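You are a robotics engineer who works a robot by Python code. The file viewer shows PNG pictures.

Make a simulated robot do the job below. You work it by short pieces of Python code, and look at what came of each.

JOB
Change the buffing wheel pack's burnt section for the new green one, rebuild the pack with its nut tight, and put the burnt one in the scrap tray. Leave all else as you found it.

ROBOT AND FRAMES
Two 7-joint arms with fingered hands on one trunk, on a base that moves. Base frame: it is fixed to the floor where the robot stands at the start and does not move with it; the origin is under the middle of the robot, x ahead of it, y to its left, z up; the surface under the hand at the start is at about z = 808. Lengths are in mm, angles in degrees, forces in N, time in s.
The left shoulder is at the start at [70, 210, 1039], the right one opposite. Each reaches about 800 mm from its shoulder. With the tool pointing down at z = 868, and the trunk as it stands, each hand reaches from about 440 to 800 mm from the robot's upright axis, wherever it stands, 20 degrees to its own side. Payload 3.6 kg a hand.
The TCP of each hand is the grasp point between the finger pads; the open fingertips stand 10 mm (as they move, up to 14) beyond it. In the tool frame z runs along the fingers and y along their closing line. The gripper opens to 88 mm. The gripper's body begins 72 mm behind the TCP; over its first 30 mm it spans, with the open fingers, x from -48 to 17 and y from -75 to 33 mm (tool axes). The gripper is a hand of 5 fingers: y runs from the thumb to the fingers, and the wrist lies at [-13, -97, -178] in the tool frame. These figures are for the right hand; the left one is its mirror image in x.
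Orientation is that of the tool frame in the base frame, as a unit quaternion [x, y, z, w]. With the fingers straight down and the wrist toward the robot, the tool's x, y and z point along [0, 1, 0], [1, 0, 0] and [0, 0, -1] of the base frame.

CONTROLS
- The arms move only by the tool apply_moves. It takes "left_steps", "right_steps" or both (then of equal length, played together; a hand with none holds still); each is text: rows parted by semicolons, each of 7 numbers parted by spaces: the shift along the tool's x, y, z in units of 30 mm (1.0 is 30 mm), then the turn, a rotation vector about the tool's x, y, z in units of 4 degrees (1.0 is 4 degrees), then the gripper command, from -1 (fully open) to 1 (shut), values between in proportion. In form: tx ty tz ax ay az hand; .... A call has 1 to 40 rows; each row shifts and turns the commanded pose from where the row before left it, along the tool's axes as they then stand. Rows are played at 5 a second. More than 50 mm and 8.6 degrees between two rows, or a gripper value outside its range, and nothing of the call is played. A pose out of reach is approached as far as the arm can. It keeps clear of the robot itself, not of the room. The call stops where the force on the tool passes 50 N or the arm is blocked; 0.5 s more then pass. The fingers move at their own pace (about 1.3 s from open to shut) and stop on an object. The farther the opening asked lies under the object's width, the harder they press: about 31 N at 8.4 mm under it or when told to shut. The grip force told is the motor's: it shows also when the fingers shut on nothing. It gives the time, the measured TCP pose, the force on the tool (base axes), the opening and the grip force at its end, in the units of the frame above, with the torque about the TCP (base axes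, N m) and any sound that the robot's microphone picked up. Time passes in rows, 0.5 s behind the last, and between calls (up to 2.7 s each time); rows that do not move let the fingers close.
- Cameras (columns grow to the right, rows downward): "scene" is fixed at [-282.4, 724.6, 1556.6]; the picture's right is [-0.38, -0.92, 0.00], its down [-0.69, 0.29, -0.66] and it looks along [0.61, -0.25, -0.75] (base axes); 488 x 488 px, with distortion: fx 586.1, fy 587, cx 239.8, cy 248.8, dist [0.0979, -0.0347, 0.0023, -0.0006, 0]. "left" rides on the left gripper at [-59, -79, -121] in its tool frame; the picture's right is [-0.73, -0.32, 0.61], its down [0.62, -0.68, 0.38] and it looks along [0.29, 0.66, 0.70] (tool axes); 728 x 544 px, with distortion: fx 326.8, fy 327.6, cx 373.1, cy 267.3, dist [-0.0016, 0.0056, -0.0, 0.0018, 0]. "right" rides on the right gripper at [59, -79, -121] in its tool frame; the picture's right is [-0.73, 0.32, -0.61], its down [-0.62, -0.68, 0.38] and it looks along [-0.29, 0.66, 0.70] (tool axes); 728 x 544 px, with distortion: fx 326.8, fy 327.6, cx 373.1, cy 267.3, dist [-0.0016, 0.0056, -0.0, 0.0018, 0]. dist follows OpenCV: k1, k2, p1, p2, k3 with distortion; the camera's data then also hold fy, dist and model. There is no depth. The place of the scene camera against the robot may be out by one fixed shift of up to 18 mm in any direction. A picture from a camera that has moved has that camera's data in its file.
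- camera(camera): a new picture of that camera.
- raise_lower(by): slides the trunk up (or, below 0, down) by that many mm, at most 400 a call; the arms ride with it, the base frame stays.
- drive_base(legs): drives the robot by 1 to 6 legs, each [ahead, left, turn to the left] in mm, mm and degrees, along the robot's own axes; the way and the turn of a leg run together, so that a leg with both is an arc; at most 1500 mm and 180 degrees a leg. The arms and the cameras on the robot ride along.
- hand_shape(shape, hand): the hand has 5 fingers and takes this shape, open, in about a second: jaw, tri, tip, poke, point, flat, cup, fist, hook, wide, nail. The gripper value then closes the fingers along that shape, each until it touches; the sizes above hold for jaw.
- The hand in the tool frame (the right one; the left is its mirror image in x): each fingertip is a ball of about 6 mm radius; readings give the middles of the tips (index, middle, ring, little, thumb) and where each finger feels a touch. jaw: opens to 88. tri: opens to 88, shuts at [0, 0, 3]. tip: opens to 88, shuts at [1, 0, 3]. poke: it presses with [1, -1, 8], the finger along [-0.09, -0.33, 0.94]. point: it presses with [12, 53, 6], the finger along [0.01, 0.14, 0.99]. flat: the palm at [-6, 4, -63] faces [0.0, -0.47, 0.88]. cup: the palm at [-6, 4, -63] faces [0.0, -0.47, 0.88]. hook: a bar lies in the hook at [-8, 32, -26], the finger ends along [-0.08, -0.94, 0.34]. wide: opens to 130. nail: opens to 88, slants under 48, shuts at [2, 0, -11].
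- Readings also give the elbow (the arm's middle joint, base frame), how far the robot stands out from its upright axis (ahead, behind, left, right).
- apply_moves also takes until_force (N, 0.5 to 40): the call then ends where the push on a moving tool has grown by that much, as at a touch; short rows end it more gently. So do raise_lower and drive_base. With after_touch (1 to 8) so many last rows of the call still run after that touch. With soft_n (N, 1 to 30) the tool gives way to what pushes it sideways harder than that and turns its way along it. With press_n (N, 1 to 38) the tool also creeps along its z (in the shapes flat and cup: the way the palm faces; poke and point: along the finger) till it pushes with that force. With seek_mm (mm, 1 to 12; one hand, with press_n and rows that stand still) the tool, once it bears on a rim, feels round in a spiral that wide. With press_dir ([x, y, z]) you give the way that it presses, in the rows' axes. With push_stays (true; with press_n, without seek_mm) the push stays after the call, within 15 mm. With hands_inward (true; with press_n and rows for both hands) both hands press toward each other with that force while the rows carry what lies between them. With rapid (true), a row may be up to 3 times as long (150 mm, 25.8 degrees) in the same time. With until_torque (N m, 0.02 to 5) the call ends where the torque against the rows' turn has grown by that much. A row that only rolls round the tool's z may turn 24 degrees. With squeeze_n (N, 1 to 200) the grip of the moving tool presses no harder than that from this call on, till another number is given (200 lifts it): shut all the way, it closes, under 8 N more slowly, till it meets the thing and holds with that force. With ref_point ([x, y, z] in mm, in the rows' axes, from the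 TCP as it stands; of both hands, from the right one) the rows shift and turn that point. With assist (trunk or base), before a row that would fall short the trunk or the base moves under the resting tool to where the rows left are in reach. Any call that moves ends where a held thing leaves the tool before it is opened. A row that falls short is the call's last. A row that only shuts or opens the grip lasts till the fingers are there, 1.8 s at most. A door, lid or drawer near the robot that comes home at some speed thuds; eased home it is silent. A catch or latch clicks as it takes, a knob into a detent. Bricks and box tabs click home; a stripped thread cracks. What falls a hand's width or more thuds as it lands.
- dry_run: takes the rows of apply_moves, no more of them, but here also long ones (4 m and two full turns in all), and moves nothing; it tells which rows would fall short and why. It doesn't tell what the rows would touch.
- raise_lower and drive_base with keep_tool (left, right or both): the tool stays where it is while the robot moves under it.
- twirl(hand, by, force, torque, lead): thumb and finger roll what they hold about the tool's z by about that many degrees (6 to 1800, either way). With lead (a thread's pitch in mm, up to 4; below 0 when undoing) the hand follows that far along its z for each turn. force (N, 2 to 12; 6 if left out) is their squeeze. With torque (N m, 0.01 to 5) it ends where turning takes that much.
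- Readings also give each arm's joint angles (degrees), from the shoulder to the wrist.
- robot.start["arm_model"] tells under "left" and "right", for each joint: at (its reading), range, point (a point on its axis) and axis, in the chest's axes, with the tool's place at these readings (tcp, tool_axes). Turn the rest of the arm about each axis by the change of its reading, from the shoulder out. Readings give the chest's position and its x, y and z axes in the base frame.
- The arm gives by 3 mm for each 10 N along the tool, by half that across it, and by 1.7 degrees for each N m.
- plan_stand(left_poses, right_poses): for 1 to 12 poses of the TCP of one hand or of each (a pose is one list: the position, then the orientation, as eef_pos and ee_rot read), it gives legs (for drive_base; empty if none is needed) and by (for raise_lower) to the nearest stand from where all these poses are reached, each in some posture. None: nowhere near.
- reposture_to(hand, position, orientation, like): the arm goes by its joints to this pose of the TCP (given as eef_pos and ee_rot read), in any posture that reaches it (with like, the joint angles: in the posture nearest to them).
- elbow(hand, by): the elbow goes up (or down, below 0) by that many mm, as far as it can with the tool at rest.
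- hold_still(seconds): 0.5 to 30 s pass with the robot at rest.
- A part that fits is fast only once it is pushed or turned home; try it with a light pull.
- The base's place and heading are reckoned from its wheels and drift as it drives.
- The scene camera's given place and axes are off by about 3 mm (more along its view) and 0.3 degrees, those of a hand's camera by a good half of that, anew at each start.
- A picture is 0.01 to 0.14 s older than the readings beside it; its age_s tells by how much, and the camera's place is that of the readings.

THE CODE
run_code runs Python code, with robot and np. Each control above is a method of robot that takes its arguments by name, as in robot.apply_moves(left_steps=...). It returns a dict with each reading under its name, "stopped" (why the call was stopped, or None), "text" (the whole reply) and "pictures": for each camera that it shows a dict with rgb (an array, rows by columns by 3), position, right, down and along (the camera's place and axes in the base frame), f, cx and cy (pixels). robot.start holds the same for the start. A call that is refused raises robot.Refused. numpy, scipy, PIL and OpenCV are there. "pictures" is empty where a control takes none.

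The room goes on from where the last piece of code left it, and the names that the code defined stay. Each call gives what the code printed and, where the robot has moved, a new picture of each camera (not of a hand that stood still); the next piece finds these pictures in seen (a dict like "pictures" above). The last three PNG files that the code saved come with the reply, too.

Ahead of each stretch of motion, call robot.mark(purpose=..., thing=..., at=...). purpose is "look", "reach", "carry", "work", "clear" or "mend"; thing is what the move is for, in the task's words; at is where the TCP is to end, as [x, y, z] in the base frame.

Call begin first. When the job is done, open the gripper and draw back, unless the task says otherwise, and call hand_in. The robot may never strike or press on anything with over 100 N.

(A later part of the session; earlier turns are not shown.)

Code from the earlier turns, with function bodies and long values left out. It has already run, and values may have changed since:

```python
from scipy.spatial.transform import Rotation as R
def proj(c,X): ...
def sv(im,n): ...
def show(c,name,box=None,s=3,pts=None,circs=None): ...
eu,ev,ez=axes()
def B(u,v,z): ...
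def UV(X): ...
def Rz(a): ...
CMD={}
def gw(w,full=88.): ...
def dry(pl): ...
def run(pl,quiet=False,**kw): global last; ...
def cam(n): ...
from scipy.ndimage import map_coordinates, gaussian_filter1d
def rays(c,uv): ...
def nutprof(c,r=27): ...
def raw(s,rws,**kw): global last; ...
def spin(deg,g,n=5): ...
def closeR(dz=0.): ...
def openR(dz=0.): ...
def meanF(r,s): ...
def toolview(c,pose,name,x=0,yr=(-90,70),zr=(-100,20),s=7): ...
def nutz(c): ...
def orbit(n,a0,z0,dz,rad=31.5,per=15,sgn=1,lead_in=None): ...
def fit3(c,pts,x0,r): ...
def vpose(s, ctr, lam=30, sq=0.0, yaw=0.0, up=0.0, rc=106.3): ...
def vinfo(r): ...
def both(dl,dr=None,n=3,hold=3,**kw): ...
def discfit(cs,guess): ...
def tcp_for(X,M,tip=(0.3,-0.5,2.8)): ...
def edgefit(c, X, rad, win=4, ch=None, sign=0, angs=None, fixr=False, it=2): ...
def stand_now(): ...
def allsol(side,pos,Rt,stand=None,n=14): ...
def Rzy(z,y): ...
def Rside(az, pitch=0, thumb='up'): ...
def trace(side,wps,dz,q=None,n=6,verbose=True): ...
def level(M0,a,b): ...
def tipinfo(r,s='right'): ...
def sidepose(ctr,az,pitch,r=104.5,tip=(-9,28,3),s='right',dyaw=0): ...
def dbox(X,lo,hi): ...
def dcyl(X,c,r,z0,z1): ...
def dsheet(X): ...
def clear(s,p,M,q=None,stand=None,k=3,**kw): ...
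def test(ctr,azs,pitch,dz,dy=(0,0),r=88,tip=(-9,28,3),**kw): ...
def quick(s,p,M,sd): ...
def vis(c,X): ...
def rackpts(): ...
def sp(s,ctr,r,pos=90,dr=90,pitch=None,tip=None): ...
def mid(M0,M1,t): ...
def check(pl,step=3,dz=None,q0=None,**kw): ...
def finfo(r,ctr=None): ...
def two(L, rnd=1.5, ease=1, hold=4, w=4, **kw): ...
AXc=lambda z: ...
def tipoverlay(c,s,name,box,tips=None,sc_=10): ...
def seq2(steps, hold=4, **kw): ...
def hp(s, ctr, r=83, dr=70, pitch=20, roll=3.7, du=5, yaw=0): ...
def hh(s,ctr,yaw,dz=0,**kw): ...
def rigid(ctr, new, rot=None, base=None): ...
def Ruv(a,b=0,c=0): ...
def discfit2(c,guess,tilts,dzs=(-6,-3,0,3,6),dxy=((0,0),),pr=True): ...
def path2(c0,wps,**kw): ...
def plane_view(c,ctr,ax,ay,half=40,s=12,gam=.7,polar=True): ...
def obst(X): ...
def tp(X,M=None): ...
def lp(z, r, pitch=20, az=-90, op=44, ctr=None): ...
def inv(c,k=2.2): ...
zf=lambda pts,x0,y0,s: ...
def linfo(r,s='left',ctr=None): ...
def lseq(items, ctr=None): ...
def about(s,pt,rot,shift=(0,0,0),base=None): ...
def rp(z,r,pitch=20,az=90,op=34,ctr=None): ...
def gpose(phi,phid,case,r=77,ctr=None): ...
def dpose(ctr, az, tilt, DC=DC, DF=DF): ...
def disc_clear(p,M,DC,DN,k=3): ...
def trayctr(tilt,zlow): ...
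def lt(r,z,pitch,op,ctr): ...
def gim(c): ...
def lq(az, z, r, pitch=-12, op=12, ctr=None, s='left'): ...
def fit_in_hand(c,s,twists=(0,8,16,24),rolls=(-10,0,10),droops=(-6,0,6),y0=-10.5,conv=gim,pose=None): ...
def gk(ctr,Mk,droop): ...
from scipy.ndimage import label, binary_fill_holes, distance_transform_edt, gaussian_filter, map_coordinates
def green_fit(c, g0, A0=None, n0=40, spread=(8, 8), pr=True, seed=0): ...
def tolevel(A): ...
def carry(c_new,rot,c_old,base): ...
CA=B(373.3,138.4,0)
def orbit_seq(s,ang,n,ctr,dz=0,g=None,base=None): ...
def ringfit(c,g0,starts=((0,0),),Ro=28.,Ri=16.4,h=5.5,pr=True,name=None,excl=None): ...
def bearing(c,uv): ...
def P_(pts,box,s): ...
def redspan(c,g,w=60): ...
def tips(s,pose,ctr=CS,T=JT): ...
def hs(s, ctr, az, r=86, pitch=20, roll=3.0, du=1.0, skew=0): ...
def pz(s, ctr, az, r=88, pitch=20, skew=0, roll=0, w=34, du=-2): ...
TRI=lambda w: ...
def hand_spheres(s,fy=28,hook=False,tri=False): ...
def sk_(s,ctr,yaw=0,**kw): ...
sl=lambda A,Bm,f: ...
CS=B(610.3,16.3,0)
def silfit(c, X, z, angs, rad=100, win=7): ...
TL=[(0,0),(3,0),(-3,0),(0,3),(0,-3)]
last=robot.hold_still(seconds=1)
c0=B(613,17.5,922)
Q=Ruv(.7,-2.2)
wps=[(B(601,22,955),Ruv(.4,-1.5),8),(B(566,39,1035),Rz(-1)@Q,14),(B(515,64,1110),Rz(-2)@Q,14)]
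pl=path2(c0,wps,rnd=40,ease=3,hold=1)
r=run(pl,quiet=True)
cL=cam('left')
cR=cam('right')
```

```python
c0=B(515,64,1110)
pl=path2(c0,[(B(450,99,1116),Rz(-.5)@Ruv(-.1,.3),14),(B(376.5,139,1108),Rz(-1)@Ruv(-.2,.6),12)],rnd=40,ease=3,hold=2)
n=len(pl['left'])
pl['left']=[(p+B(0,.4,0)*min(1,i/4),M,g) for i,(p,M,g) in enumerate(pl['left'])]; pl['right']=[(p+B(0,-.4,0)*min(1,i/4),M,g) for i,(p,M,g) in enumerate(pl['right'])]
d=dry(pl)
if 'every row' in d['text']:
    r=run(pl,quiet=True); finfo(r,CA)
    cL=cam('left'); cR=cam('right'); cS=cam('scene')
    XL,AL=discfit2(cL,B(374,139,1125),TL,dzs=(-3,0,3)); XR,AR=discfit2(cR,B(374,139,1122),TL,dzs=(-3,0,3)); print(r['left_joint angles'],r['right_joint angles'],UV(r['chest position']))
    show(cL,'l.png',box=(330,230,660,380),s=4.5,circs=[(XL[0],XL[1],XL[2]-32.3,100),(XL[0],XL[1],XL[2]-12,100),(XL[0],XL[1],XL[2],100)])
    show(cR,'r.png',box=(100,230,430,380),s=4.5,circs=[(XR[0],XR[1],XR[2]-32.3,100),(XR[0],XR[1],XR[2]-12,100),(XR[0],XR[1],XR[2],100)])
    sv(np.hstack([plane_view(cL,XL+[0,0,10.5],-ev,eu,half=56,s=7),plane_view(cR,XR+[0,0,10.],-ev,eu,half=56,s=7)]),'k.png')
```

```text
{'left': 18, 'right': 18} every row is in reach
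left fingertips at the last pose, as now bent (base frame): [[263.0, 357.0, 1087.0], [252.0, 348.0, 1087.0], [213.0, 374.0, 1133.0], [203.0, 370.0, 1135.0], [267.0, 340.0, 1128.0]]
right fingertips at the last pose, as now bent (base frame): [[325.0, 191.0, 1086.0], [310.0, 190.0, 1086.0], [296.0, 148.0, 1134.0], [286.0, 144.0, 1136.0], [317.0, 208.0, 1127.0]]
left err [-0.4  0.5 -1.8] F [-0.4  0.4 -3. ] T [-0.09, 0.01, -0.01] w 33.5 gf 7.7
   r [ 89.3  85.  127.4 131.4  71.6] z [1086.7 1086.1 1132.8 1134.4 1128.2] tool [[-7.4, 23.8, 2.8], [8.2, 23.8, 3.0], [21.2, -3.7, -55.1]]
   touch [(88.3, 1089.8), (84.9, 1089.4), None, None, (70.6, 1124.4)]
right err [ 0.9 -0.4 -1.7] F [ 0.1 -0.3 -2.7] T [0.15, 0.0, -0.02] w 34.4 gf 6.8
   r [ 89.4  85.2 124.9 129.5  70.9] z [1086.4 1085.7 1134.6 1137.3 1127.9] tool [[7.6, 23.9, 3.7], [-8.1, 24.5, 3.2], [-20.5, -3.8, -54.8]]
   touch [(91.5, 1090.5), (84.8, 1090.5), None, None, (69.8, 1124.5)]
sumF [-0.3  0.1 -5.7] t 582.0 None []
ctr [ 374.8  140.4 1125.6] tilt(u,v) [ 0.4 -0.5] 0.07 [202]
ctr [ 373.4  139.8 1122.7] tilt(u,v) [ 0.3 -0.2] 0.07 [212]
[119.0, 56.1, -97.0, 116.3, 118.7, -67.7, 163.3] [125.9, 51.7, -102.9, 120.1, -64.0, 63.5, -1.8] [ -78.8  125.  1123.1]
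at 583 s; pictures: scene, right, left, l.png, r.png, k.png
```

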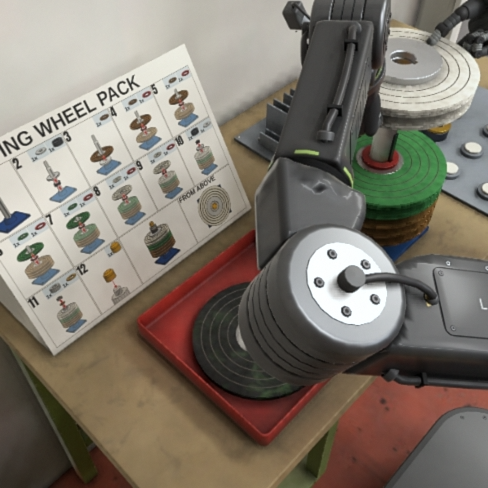

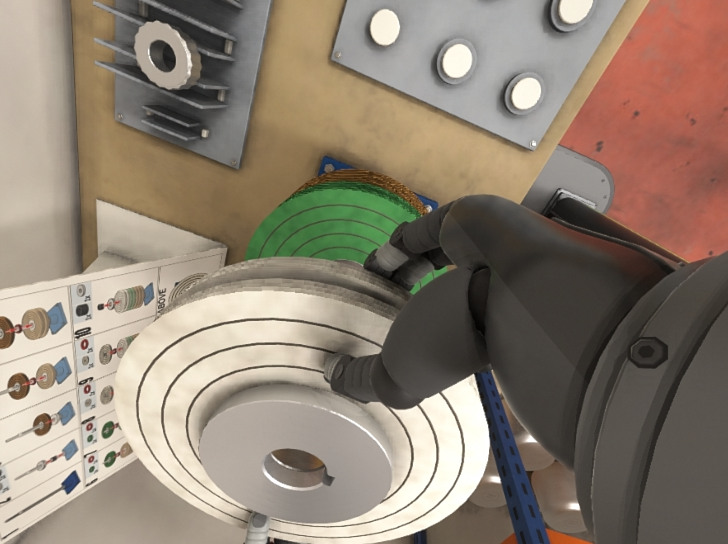

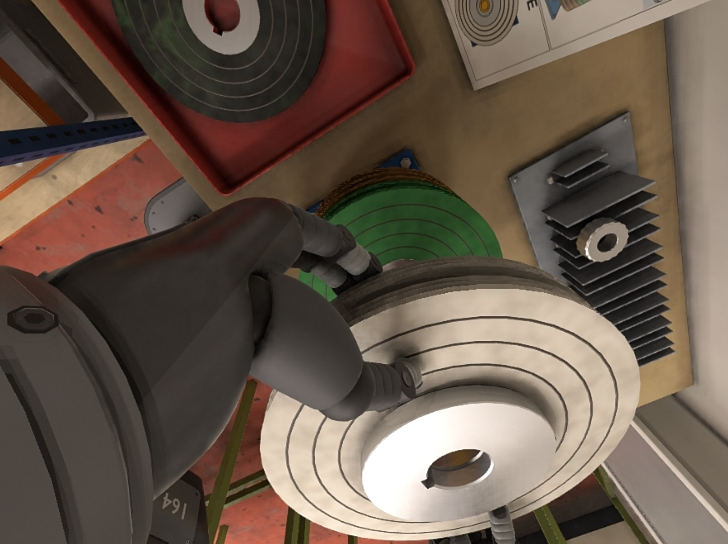

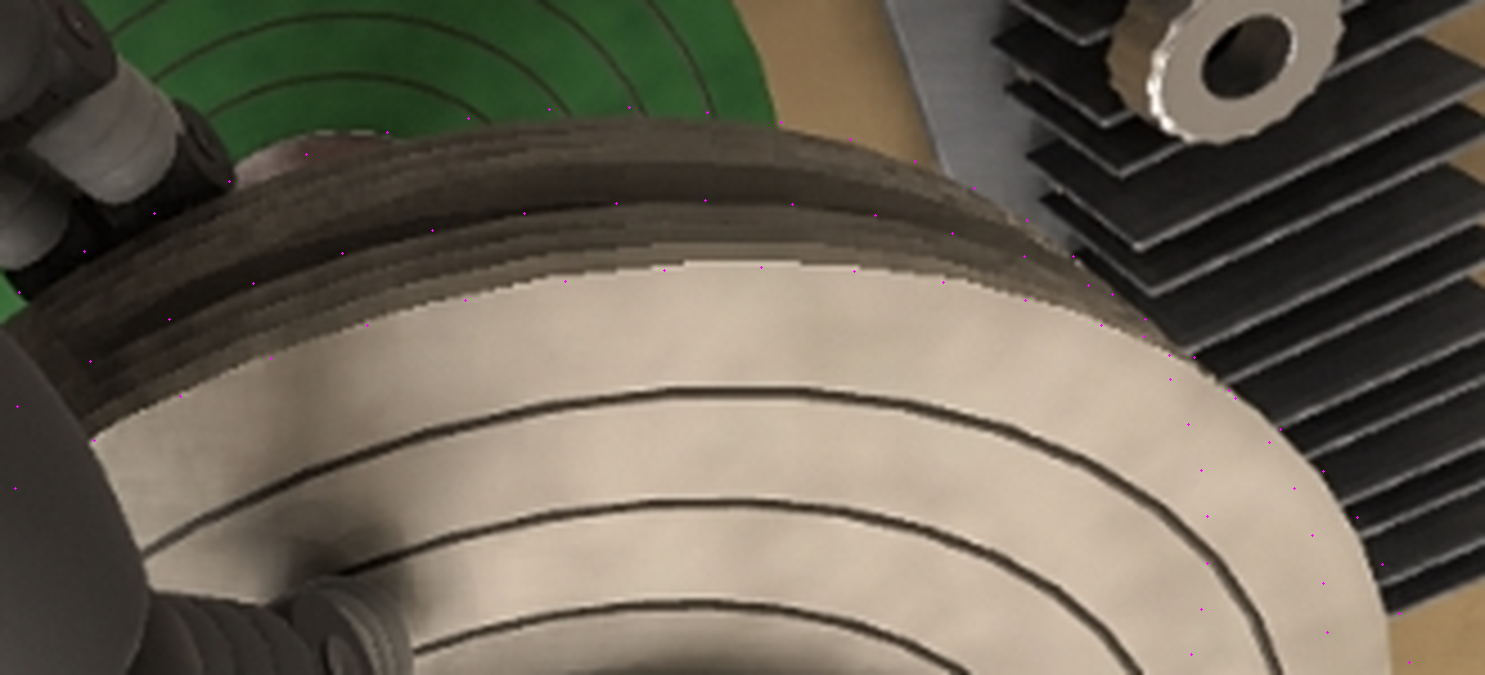

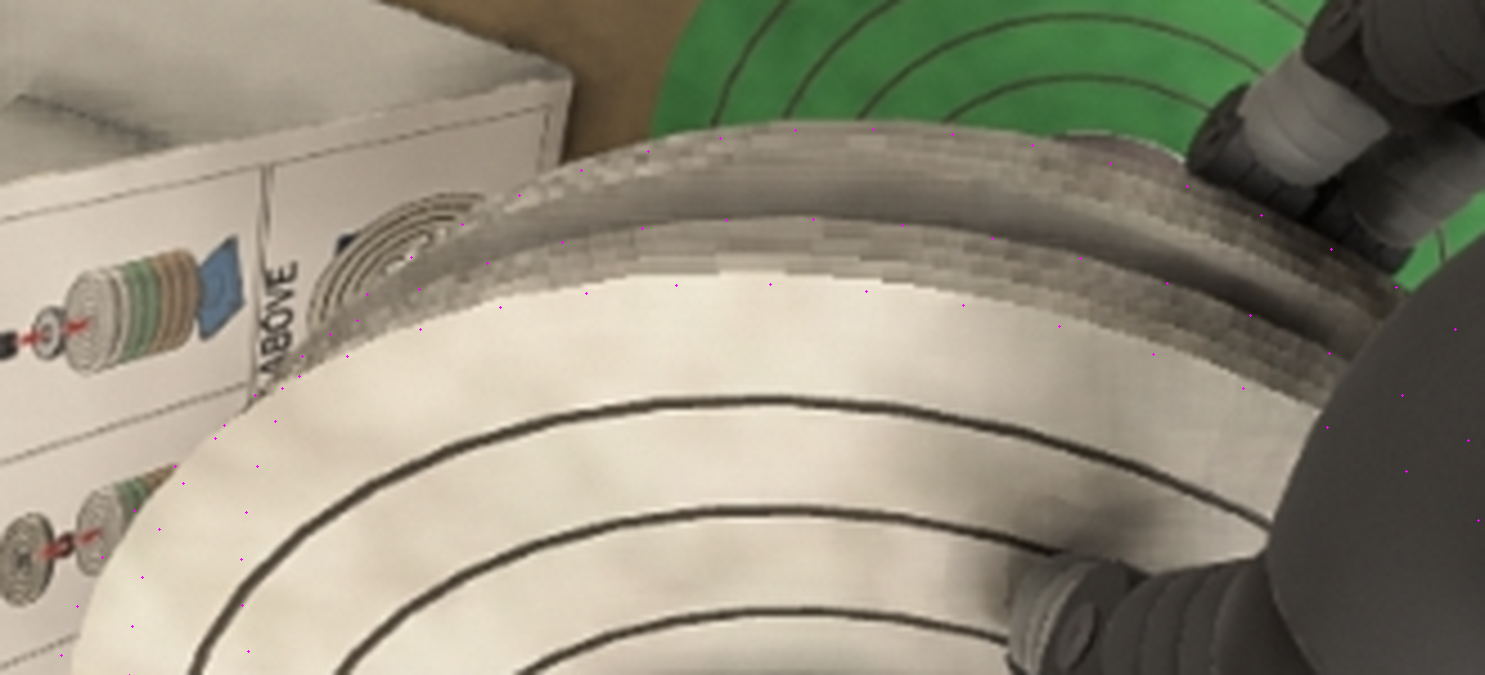

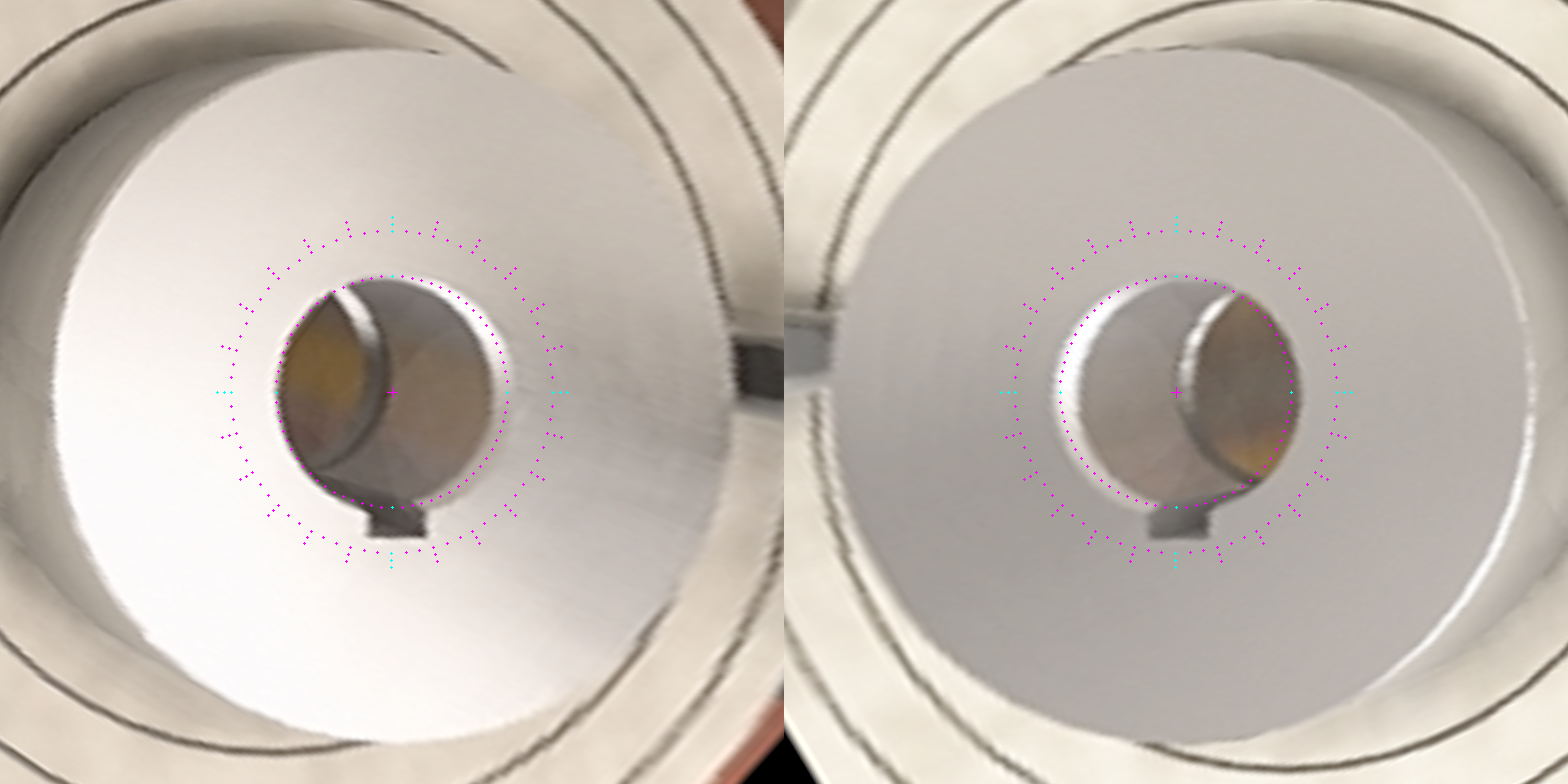

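```python
c0=B(374,139.5,1107)
robot.mark(purpose='carry',thing='white sections with flange',at=(CMD['right'][0]+B(0,0,-112)).round().tolist())
pl=path2(c0,[(c0+B(.6,0,-18),Rz(-.5),5),(c0+B(.6,0,-54),Rz(-.5),7)],rnd=3,ease=2,hold=2)
r=run(pl,quiet=True); finfo(r,CA)
cL=cam('left'); cR=cam('right')
XL,AL=discfit2(cL,B(374,139,1072),TL,dzs=(-3,0,3)); XR,AR=discfit2(cR,B(374,139,1069),TL,dzs=(-3,0,3)); print(r['left_joint angles'],r['right_joint angles'],UV(r['chest position']))
sv(np.hstack([plane_view(cL,XL+[0,0,10.5],-ev,eu,half=36,s=11),plane_view(cR,XR+[0,0,10.],-ev,eu,half=36,s=11)]),'k.png')
```

```text
left err [-2.4  0.4 -1.5] F [-0.2  0.7 -2.9] T [-0.11, 0.05, 0.0] w 33.8 gf 7.5
   r [ 89.1  85.1 127.7 131.8  71.5] z [1033.  1032.5 1079.2 1080.9 1075.7] tool [[-7.4, 23.8, 2.8], [8.2, 23.8, 3.0], [21.2, -3.7, -55.1]]
   touch [(89.2, 1037.1), (84.6, 1036.9), None, None, (70.2, 1070.5)]
right err [ 0.2 -0.4 -2.6] F [ 0.3 -0.5 -2.9] T [0.08, -0.01, 0.0] w 34.8 gf 7.1
   r [ 89.3  85.2 125.1 129.6  70.9] z [1031.5 1030.8 1079.6 1082.3 1073. ] tool [[7.6, 23.9, 3.7], [-8.1, 24.5, 3.2], [-20.5, -3.8, -54.8]]
   touch [(89.8, 1035.0), (84.5, 1035.0), None, None, (70.2, 1068.9)]
sumF [ 0.1  0.2 -5.8] t 586.1 None []
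ctr [ 373.3  139.8 1072.1] tilt(u,v) [ 0.7 -0.4] 0.07 [202]
ctr [ 373.6  140.2 1068.4] tilt(u,v) [ 0.7 -0.2] 0.07 [209]
[114.8, 57.7, -101.8, 120.2, 113.1, -61.0, 162.6] [120.6, 53.0, -106.5, 124.7, -72.5, 57.4, 1.2] [ -78.7  125.1 1122.6]
at 587 s; pictures: scene, right, left, k.png
```

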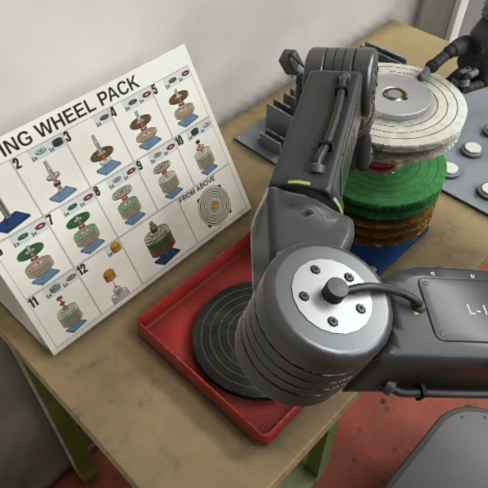

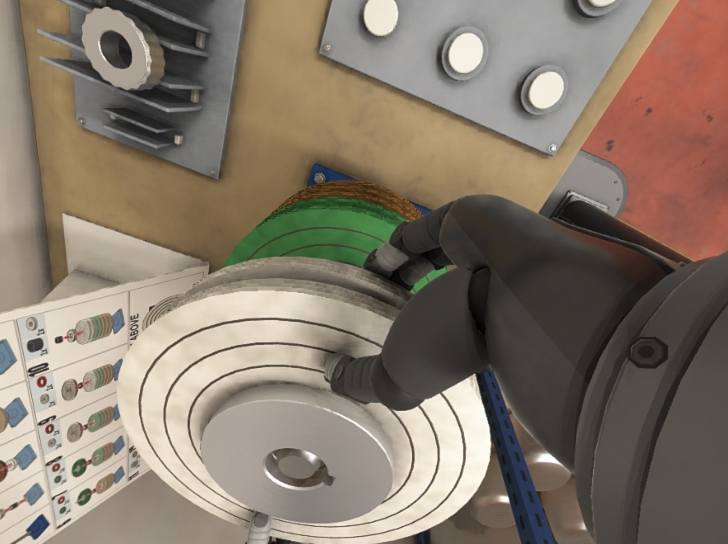

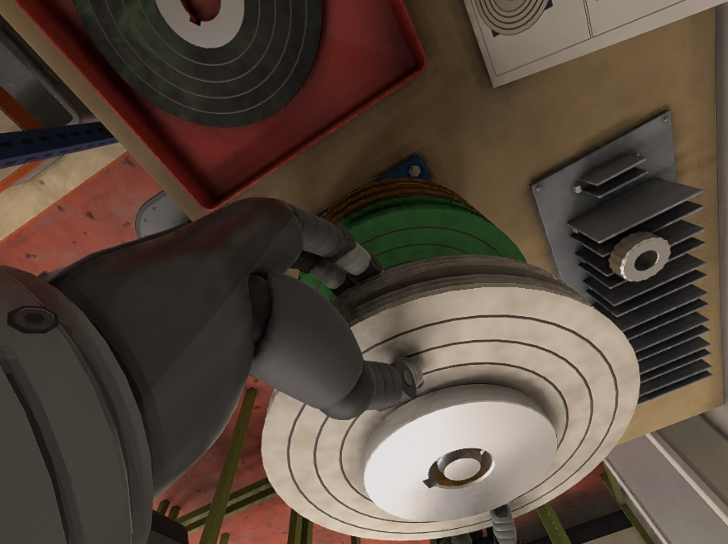

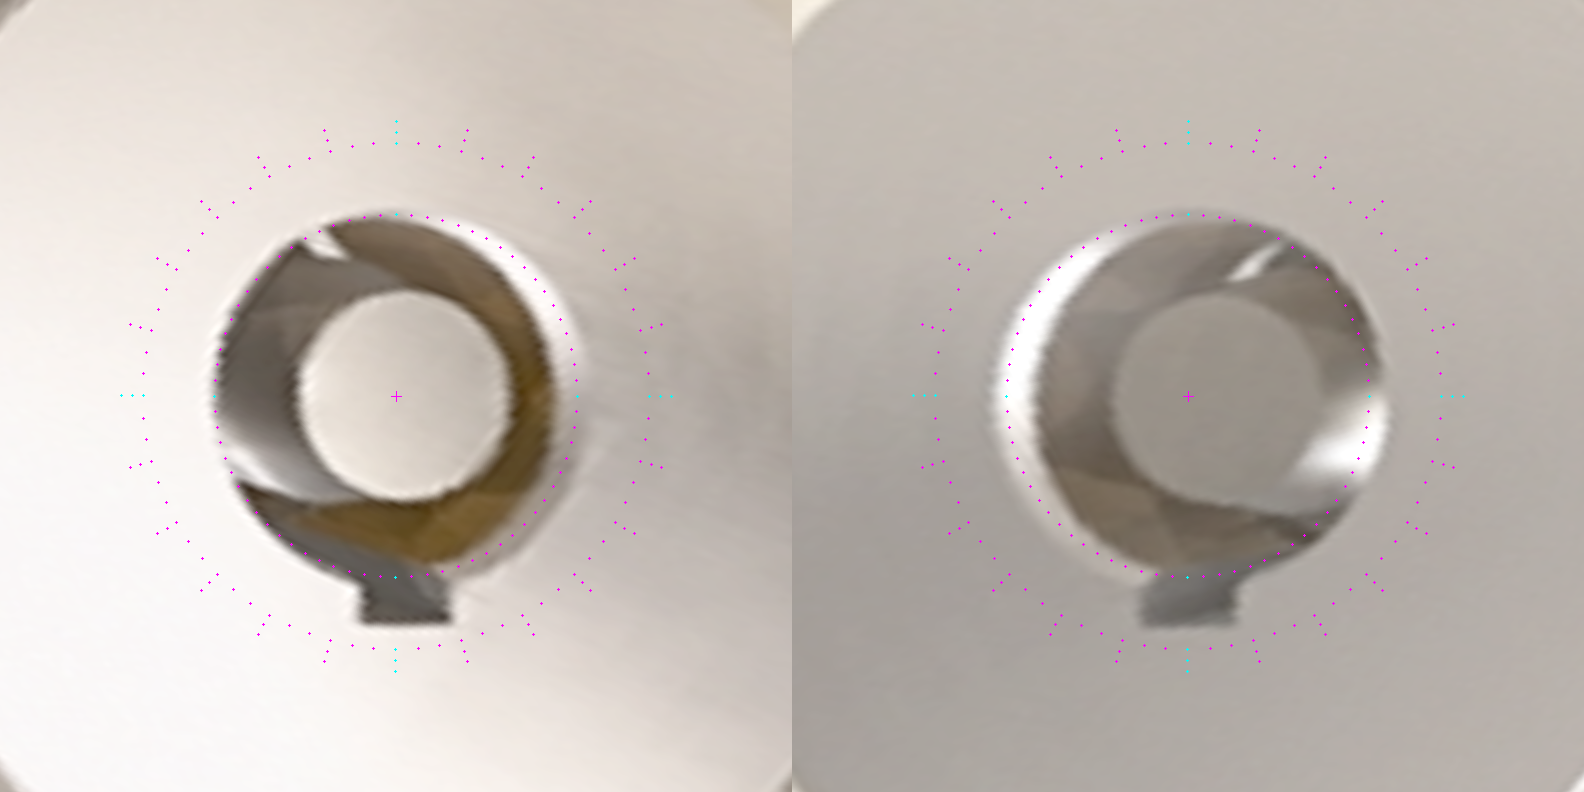

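```python
def edgepts(c,X,A,h,angs,rad=100,win=6):
    pts=[]
    for a in angs:
        rr=rad+np.arange(-win,win+.01,.1); dirn=A@B(np.cos(np.radians(a)),np.sin(np.radians(a)),0); Q=X+A[:,2]*h+np.outer(rr,dirn)
        uv=proj(c,Q); im=c['rgb'].astype(float); val=np.stack([map_coordinates(im[...,k],[uv[:,1],uv[:,0]],order=1) for k in range(3)],1)
        g=np.linalg.norm(np.gradient(gaussian_filter1d(val,4,axis=0),axis=0),axis=1); j=g.argmax(); pts.append((a,round(float(rr[j]),1),round(float(g[j]),1)))
    return pts
for nm,c,X,A,sg in(('L',cL,XL,AL,1),('R',cR,XR,AR,-1)):
    A=R.align_vectors([A[:,2]],[ez])[0].as_matrix()
    print(nm,'W2 low',edgepts(c,X,A,-32.3,sg*np.arange(20,96,7)))
    print(nm,'W1 top',edgepts(c,X,A,0,sg*np.arange(-15,96,10),win=4))
```

```text
L W2 low [(np.int64(20), 100.1, 6.1), (np.int64(27), 98.3, 7.1), (np.int64(34), 99.9, 4.4), (np.int64(41), 102.5, 8.0), (np.int64(48), 99.5, 4.6), (np.int64(55), 99.2, 3.6), (np.int64(62), 99.0, 2.5), (np.int64(69), 99.0, 2.5), (np.int64(76), 99.2, 3.2), (np.int64(83), 98.8, 3.4), (np.int64(90), 98.7, 2.7)]
L W1 top [(np.int64(-15), 98.4, 19.2), (np.int64(-5), 98.7, 23.2), (np.int64(5), 99.1, 21.5), (np.int64(15), 99.6, 23.2), (np.int64(25), 99.9, 21.7), (np.int64(35), 100.1, 12.2), (np.int64(45), 100.5, 11.6), (np.int64(55), 100.8, 12.6), (np.int64(65), 100.7, 12.9), (np.int64(75), 101.2, 12.1), (np.int64(85), 100.9, 8.2), (np.int64(95), 98.7, 0.2)]
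R W2 low [(np.int64(-20), 99.3, 10.0), (np.int64(-27), 95.1, 6.3), (np.int64(-34), 101.4, 7.3), (np.int64(-41), 101.2, 13.7), (np.int64(-48), 101.2, 10.8), (np.int64(-55), 101.3, 12.1), (np.int64(-62), 101.2, 9.8), (np.int64(-69), 101.1, 7.6), (np.int64(-76), 101.1, 8.7), (np.int64(-83), 101.1, 10.0), (np.int64(-90), 100.9, 7.4)]
R W1 top [(np.int64(15), 98.0, 4.6), (np.int64(5), 98.3, 7.6), (np.int64(-5), 101.6, 12.5), (np.int64(-15), 99.5, 11.9), (np.int64(-25), 99.7, 21.9), (np.int64(-35), 100.3, 11.5), (np.int64(-45), 100.4, 11.6), (np.int64(-55), 100.5, 7.9), (np.int64(-65), 100.6, 10.4), (np.int64(-75), 100.9, 12.3), (np.int64(-85), 100.9, 5.1), (np.int64(-95), 101.0, 11.7)]
at 587 s; pictures: none, as the robot has not moved
```

```python
c0=B(373.5,139.3,1053)
Q=Ruv(-.3,-.7,-.4)
pl=path2(c0,[(c0+B(.3,-.3,-3),Q,3),(c0+B(.3,-.3,-15),Q,2.5)],rnd=1,ease=1,hold=3)
r=run(pl,quiet=True); finfo(r,CA)
cL=cam('left'); cR=cam('right')
XL,AL=discfit2(cL,B(374,139,1057),TL,dzs=(-3,0,3)); XR,AR=discfit2(cR,B(374,139,1054),TL,dzs=(-3,0,3))
sv(np.hstack([plane_view(cL,XL+[0,0,10.5],-ev,eu,half=36,s=11),plane_view(cR,XR+[0,0,10.],-ev,eu,half=36,s=11)]),'k.png')
```

```text
left err [-1.6 -0.6 -2.5] F [-0.8 -0.1 -2.2] T [-0.06, 0.09, 0.03] w 34.0 gf 6.5
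   r [ 87.8  83.6 126.4 130.4  69.9] z [1016.6 1016.  1062.3 1063.9 1058.3] tool [[-7.4, 23.8, 2.8], [8.2, 23.8, 3.0], [21.2, -3.7, -55.1]]
   touch [(87.7, 1020.9), (83.1, 1020.8), None, None, (70.1, 1054.5)]
right err [ 0.5 -1.  -2.9] F [-1.1 -0.4 -2.1] T [0.08, 0.01, -0.02] w 34.6 gf 6.9
   r [ 90.3  85.3 125.4 129.9  71.4] z [1016.6 1017.4 1064.5 1067.1 1058.7] tool [[7.6, 23.9, 3.7], [-8.3, 22.7, 3.1], [-20.5, -3.8, -54.8]]
   touch [(90.7, 1020.5), (85.6, 1019.9), None, None, (70.8, 1055.0)]
sumF [-2.  -0.5 -4.3] t 591.0 None []
ctr [ 374.2  138.9 1056.4] tilt(u,v) [ 1.  -0.2] 0.07 [201]
ctr [ 374.6  138.9 1053.9] tilt(u,v) [0.9 0. ] 0.04 [207]
at 592 s; pictures: scene, right, left, k.png
```

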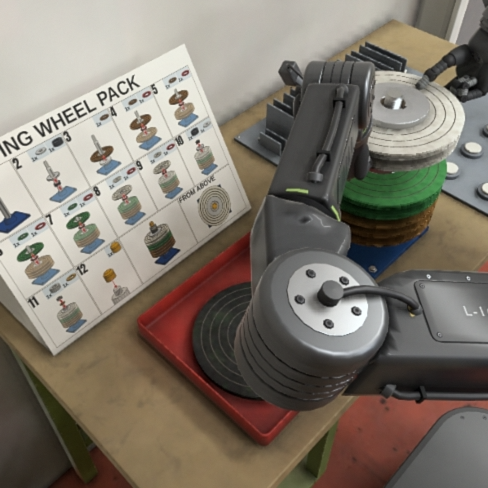

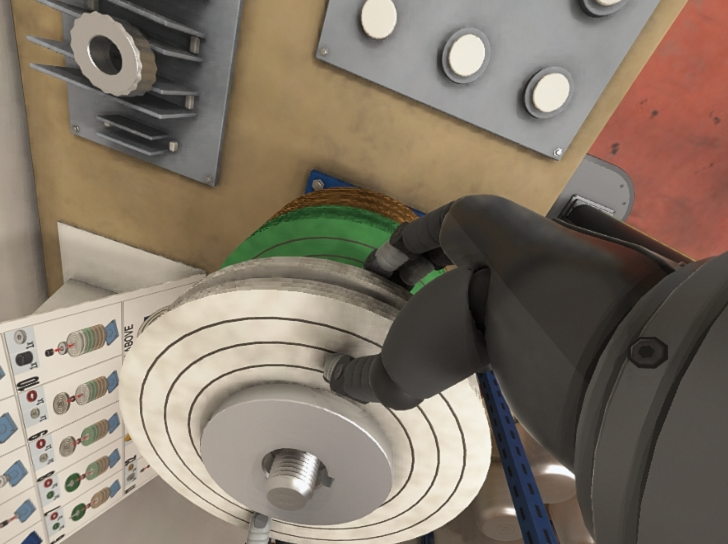

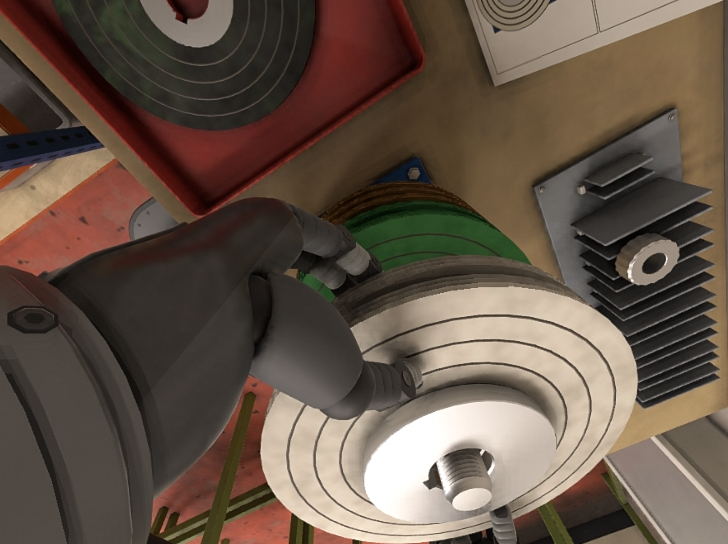

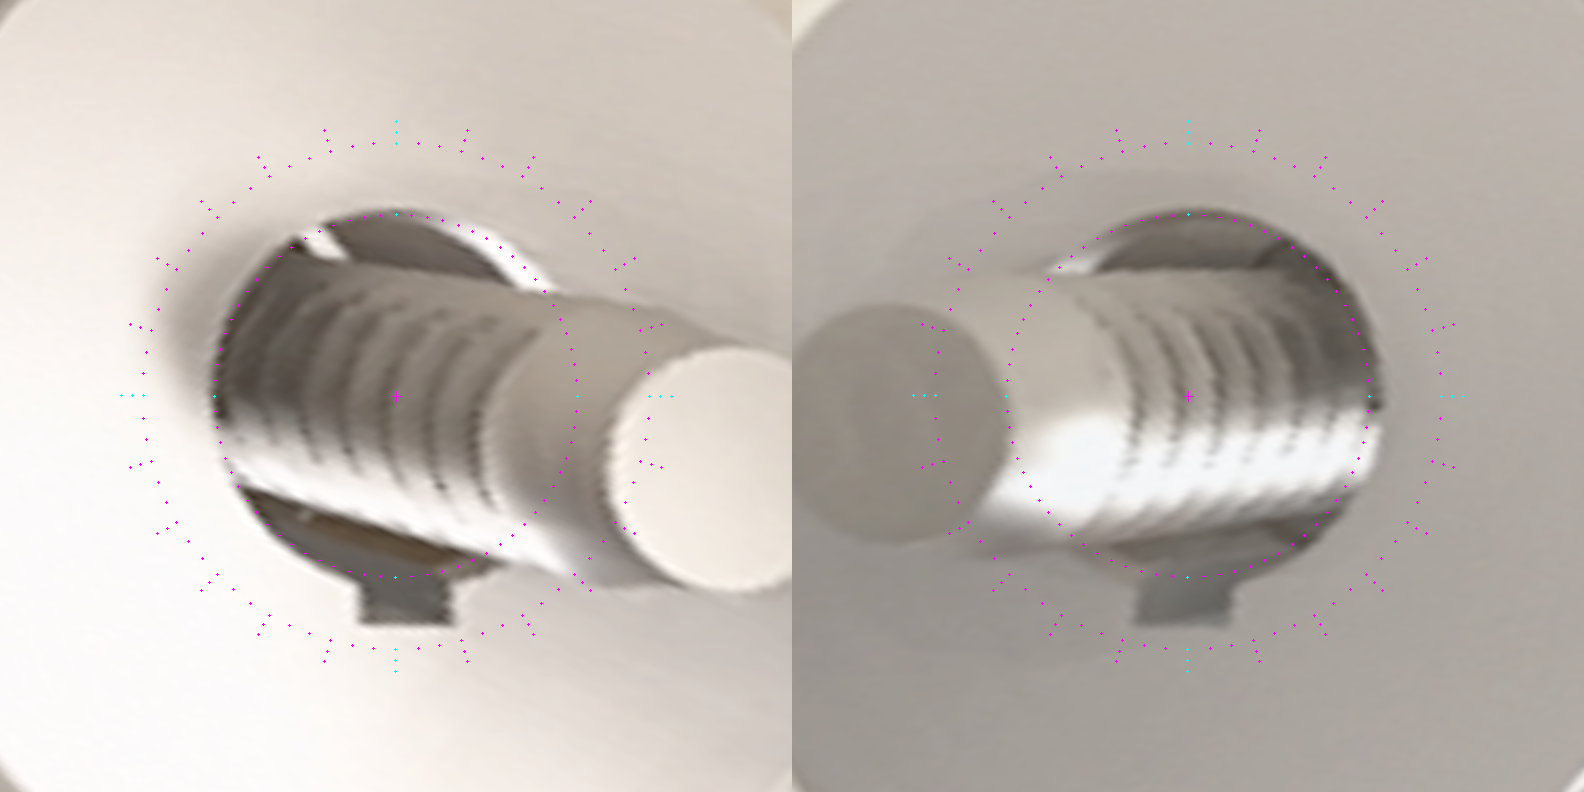

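```python
def stk(z):
    global cL,cR,XL,AL,XR,AR
    cL=cam('left'); cR=cam('right')
    XL,AL=discfit2(cL,B(374,139,z+1.5),TL,dzs=(-3,0,3)); XR,AR=discfit2(cR,B(374,139,z-1.5),TL,dzs=(-3,0,3))
    sv(np.hstack([plane_view(cL,XL+[0,0,10.5],-ev,eu,half=36,s=11),plane_view(cR,XR+[0,0,10.],-ev,eu,half=36,s=11)]),'k.png')
c0=B(373.8,138.9,1038)
pl=path2(c0,[(c0+B(-.6,0,-8),Ruv(0,-.5,0),2)],ease=1,hold=3)
r=run(pl,quiet=True); finfo(r,CA); stk(1047)
```

```text
left err [-1.7 -2.6 -0.4] F [-0.   0.1  0.1] T [-0.07, 0.04, 0.01] w 33.6 gf 6.8
   r [ 85.   81.7 124.6 128.8  67.8] z [1011.8 1010.9 1055.9 1057.3 1052.4] tool [[-7.3, 22.6, 3.1], [7.7, 23.0, 2.6], [21.2, -3.7, -55.1]]
   touch [(84.7, 1014.9), (80.8, 1014.3), None, None, (68.8, 1049.6)]
right err [-0.9 -0.1 -2. ] F [ 0.4 -0.8  1. ] T [0.11, -0.04, 0.03] w 35.1 gf 6.7
   r [ 89.4  84.8 125.3 129.9  71.2] z [1011.  1010.2 1057.3 1059.8 1052. ] tool [[7.4, 22.6, 3.2], [-6.7, 22.6, 3.5], [-20.5, -3.8, -54.8]]
   touch [(89.1, 1014.4), (85.7, 1014.3), None, None, (70.0, 1048.6)]
sumF [ 0.4 -0.8  1. ] t 596.4 None []
ctr [ 373.3  138.9 1049.2] tilt(u,v) [ 0.  -0.3] 0.07 [198]
ctr [ 374.6  138.1 1047.3] tilt(u,v) [0.1 0.2] 0.07 [200]
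at 597 s; pictures: scene, right, left, k.png
```

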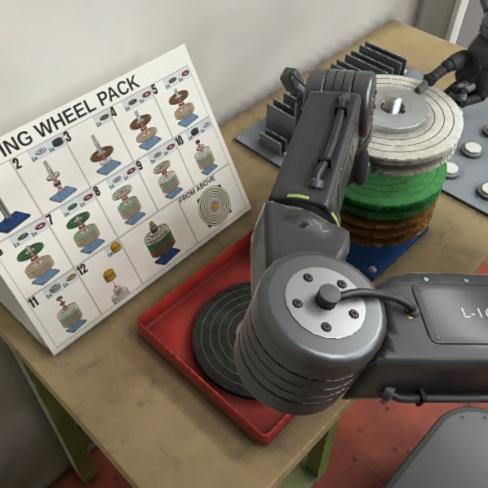

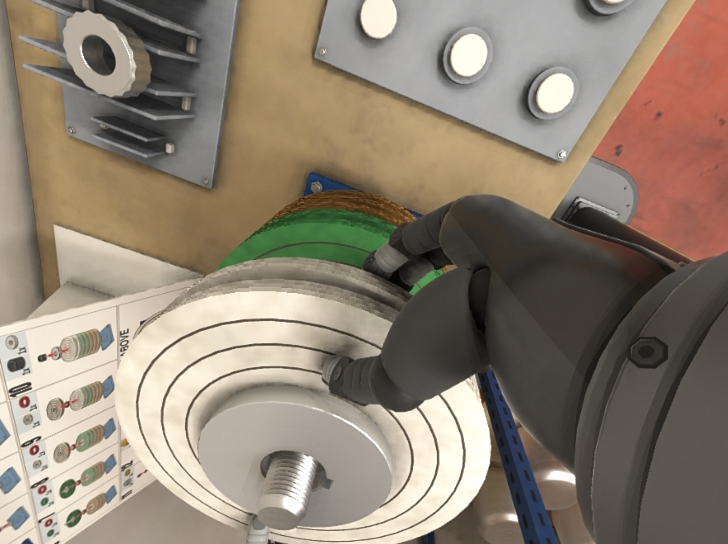

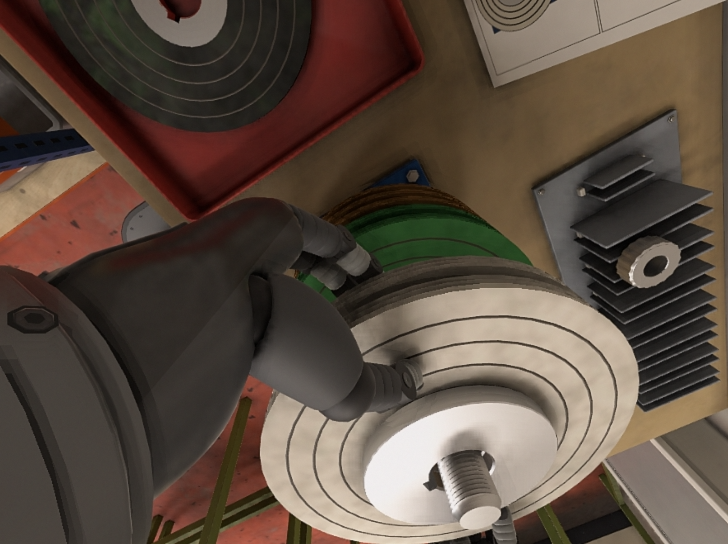

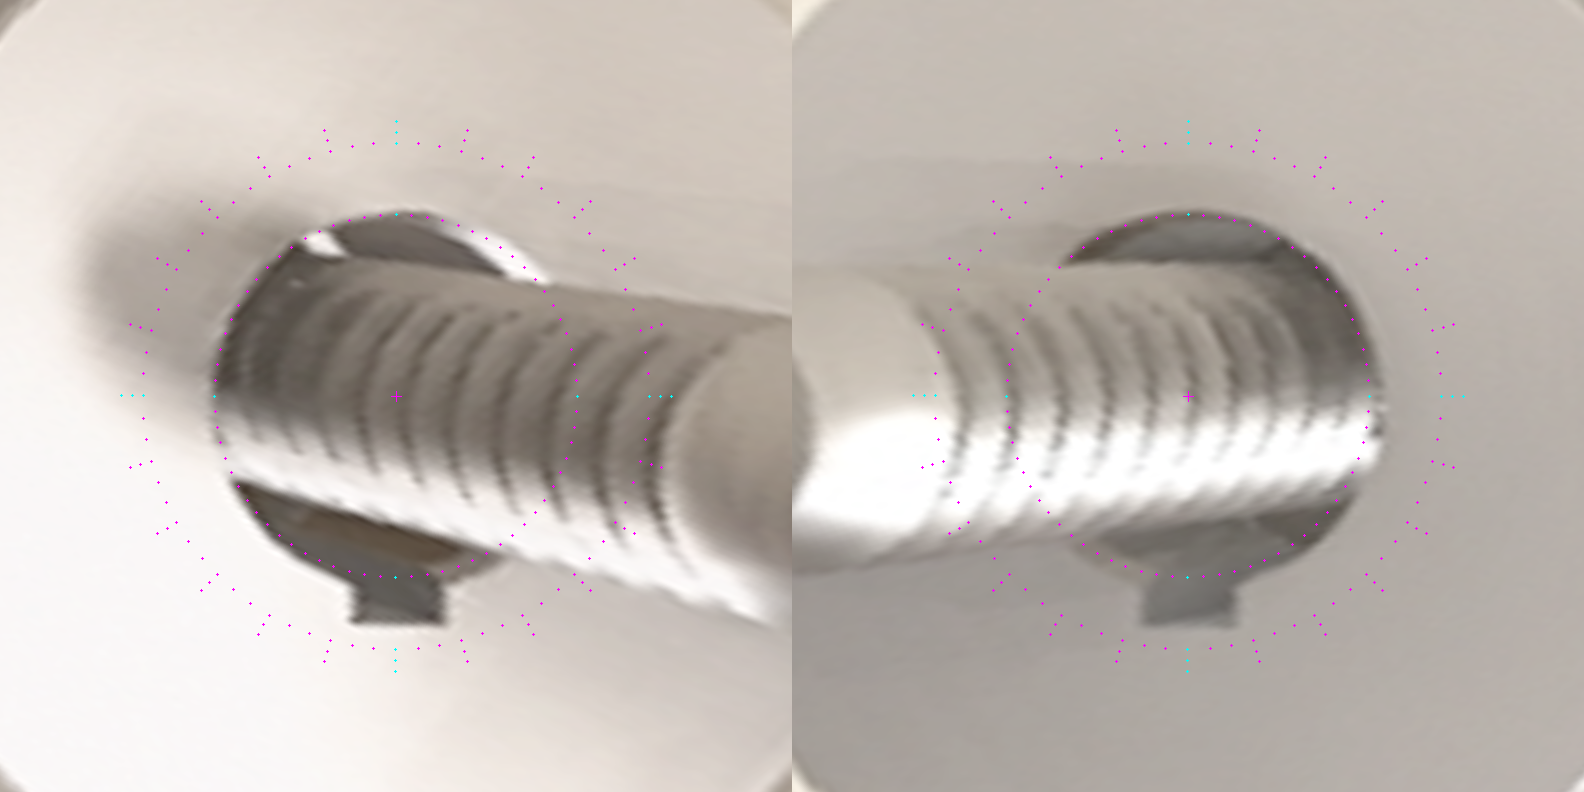

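```python
pl={s:[(CMD[s][0]+B(0,0,z),CMD[s][1],gw(42)) for z in (.5,1.,1.,1.,1.)] for s in('left','right')}
r=run(pl,quiet=True); finfo(r,CA); stk(1045)
```

```text
left err [-1.8 -1.3 -2.1] F [-0.2 -0.4 -1.5] T [-0.04, 0.04, -0.01] w 41.4 gf 0.0
   r [ 88.3  82.8 125.9 130.1  66.9] z [1005.5 1006.5 1055.2 1056.6 1057.4] tool [[-6.7, 28.6, 3.1], [8.2, 26.3, 4.1], [21.2, -3.7, -55.1]]
   touch [(88.8, 1010.3), None, None, None, None]
right err [-0.8  0.3 -3.5] F [ 0.2  1.  -1. ] T [0.04, 0.03, 0.0] w 41.5 gf 0.1
   r [ 91.4  86.4 124.9 129.6  68. ] z [1005.2 1005.7 1056.9 1059.4 1054.4] tool [[7.0, 28.5, 2.9], [-7.9, 27.2, 3.1], [-20.5, -3.8, -54.8]]
   touch [(93.3, 1010.7), None, None, None, None]
sumF [-0.1  0.6 -2.5] t 600.8 None []
ctr [ 375.5  138.1 1046.2] tilt(u,v) [ 3.2 -0.4] 0.07 [202]
ctr [ 377.3  138.1 1042.9] tilt(u,v) [ 3.1 -0.3] 0.07 [200]
at 601 s; pictures: scene, right, left, k.png
```

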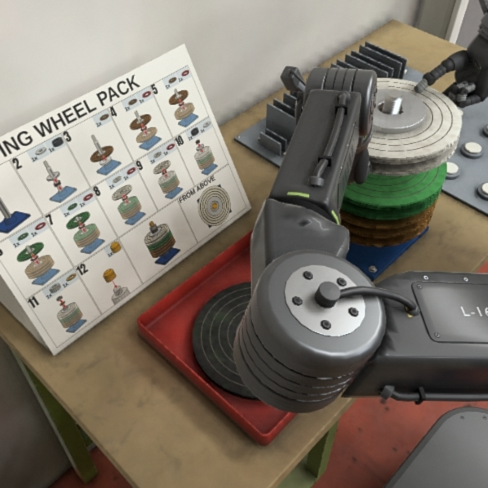

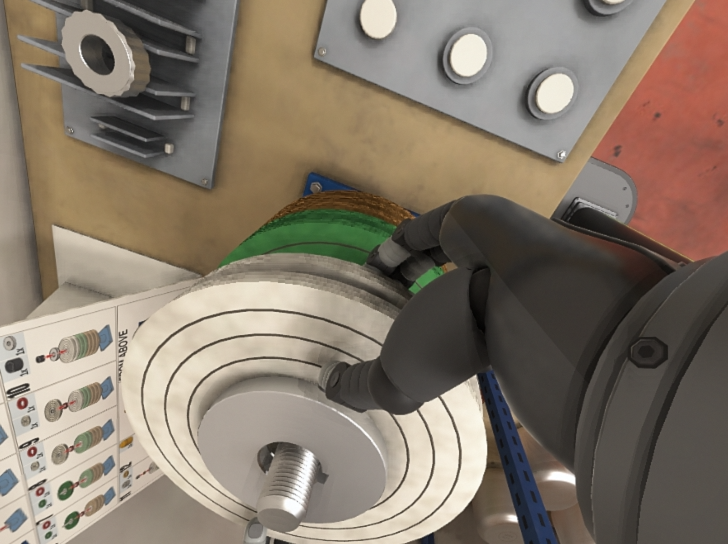

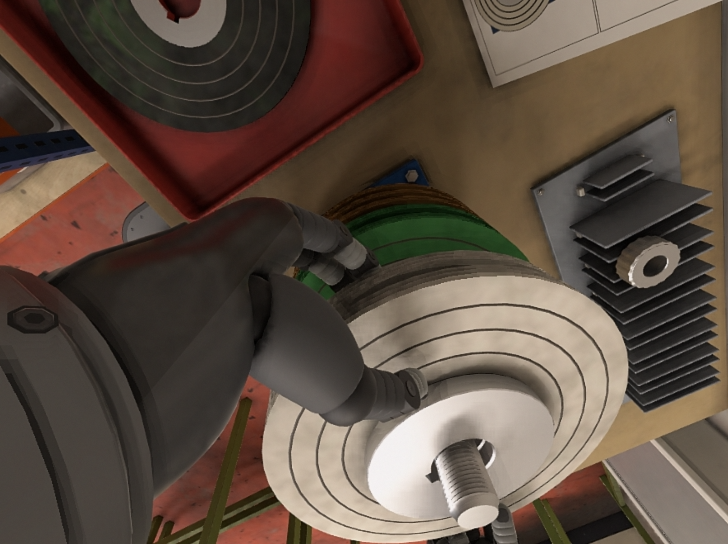

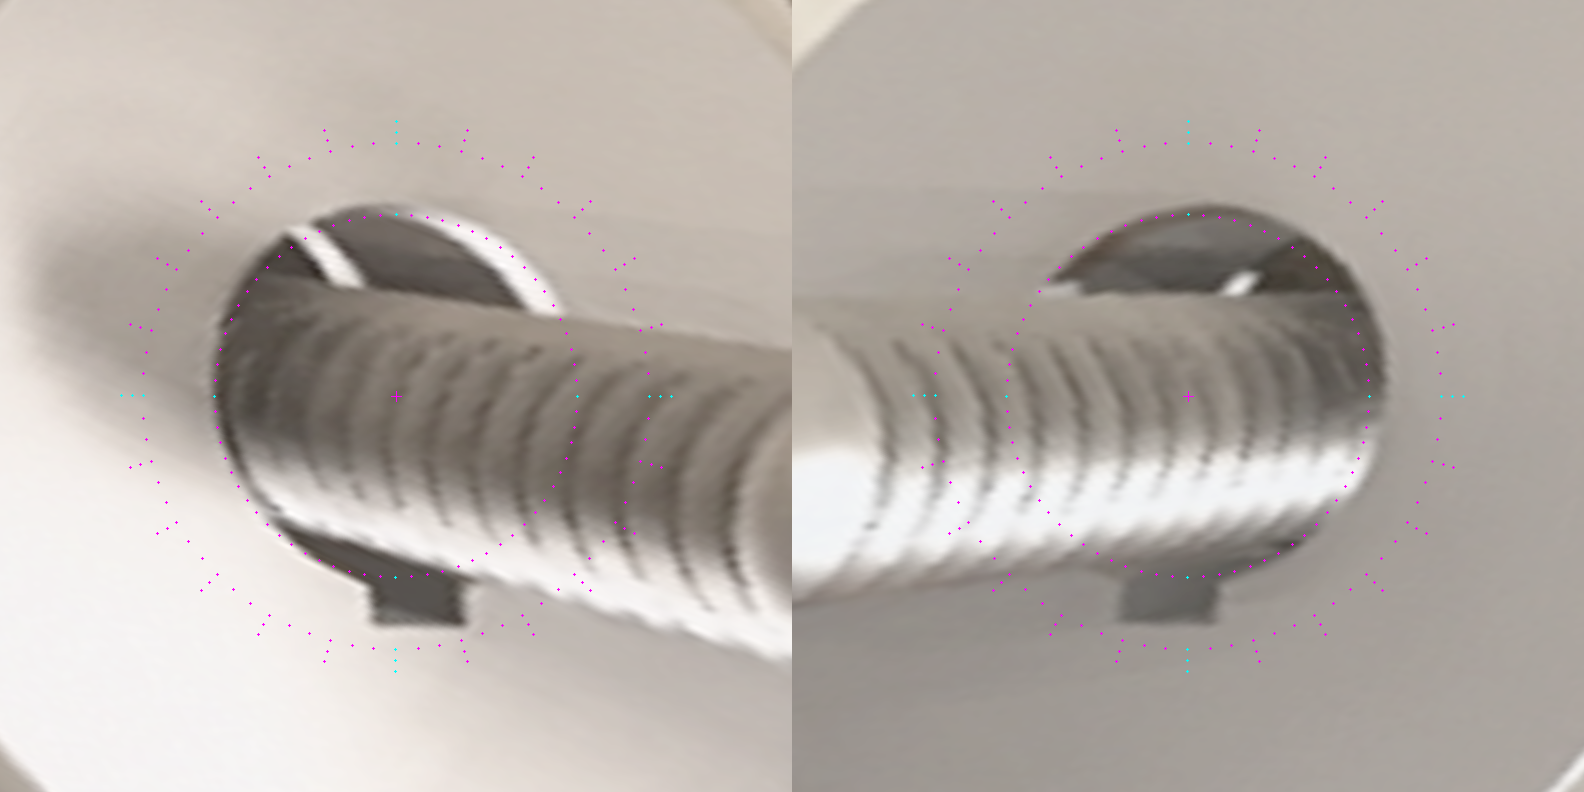

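```python
dzs={'left':-3.5,'right':-2.5}
pl={s:[(CMD[s][0]+B(0,0,dzs[s]*.5),CMD[s][1],gw(38)),(CMD[s][0]+B(0,0,dzs[s]),CMD[s][1],gw(35))]+[(CMD[s][0]+B(0,0,dzs[s]),CMD[s][1],gw(26))]*3 for s in('left','right')}
r=run(pl,quiet=True,squeeze_n=4); finfo(r,CA); stk(1044)
```

```text
left err [-2.4 -0.9 -0.5] F [-0.9  1.1 -1.7] T [-0.01, 0.04, 0.0] w 35.3 gf 3.5
   r [ 88.1  83.5 122.6 127.8  70.2] z [1006.  1007.2 1053.7 1055.5 1050.5] tool [[-6.8, 26.2, 2.8], [7.6, 23.9, 3.1], [20.7, -5.5, -51.6]]
   touch [(87.7, 1010.2), (82.9, 1010.7), None, None, (69.3, 1043.6)]
right err [ 1.1 -0.2 -3.3] F [-0.7 -1.5 -1.1] T [0.02, -0.02, -0.03] w 35.3 gf 3.9
   r [ 90.8  85.5 121.3 126.6  71.1] z [1005.  1006.1 1054.5 1055.9 1048.8] tool [[7.6, 26.1, 3.3], [-6.3, 24.2, 3.3], [-20.7, -5.2, -51.7]]
   touch [(92.8, 1009.1), (85.8, 1010.3), None, None, (70.5, 1044.5)]
sumF [-1.6 -0.5 -2.9] t 607.1 None []
ctr [ 376.8  138.  1044.7] tilt(u,v) [ 3.6 -0.7] 0.04 [204]
ctr [ 376.2  138.2 1043.9] tilt(u,v) [ 3.6 -0.5] 0.07 [197]
at 608 s; pictures: scene, right, left, k.png
```

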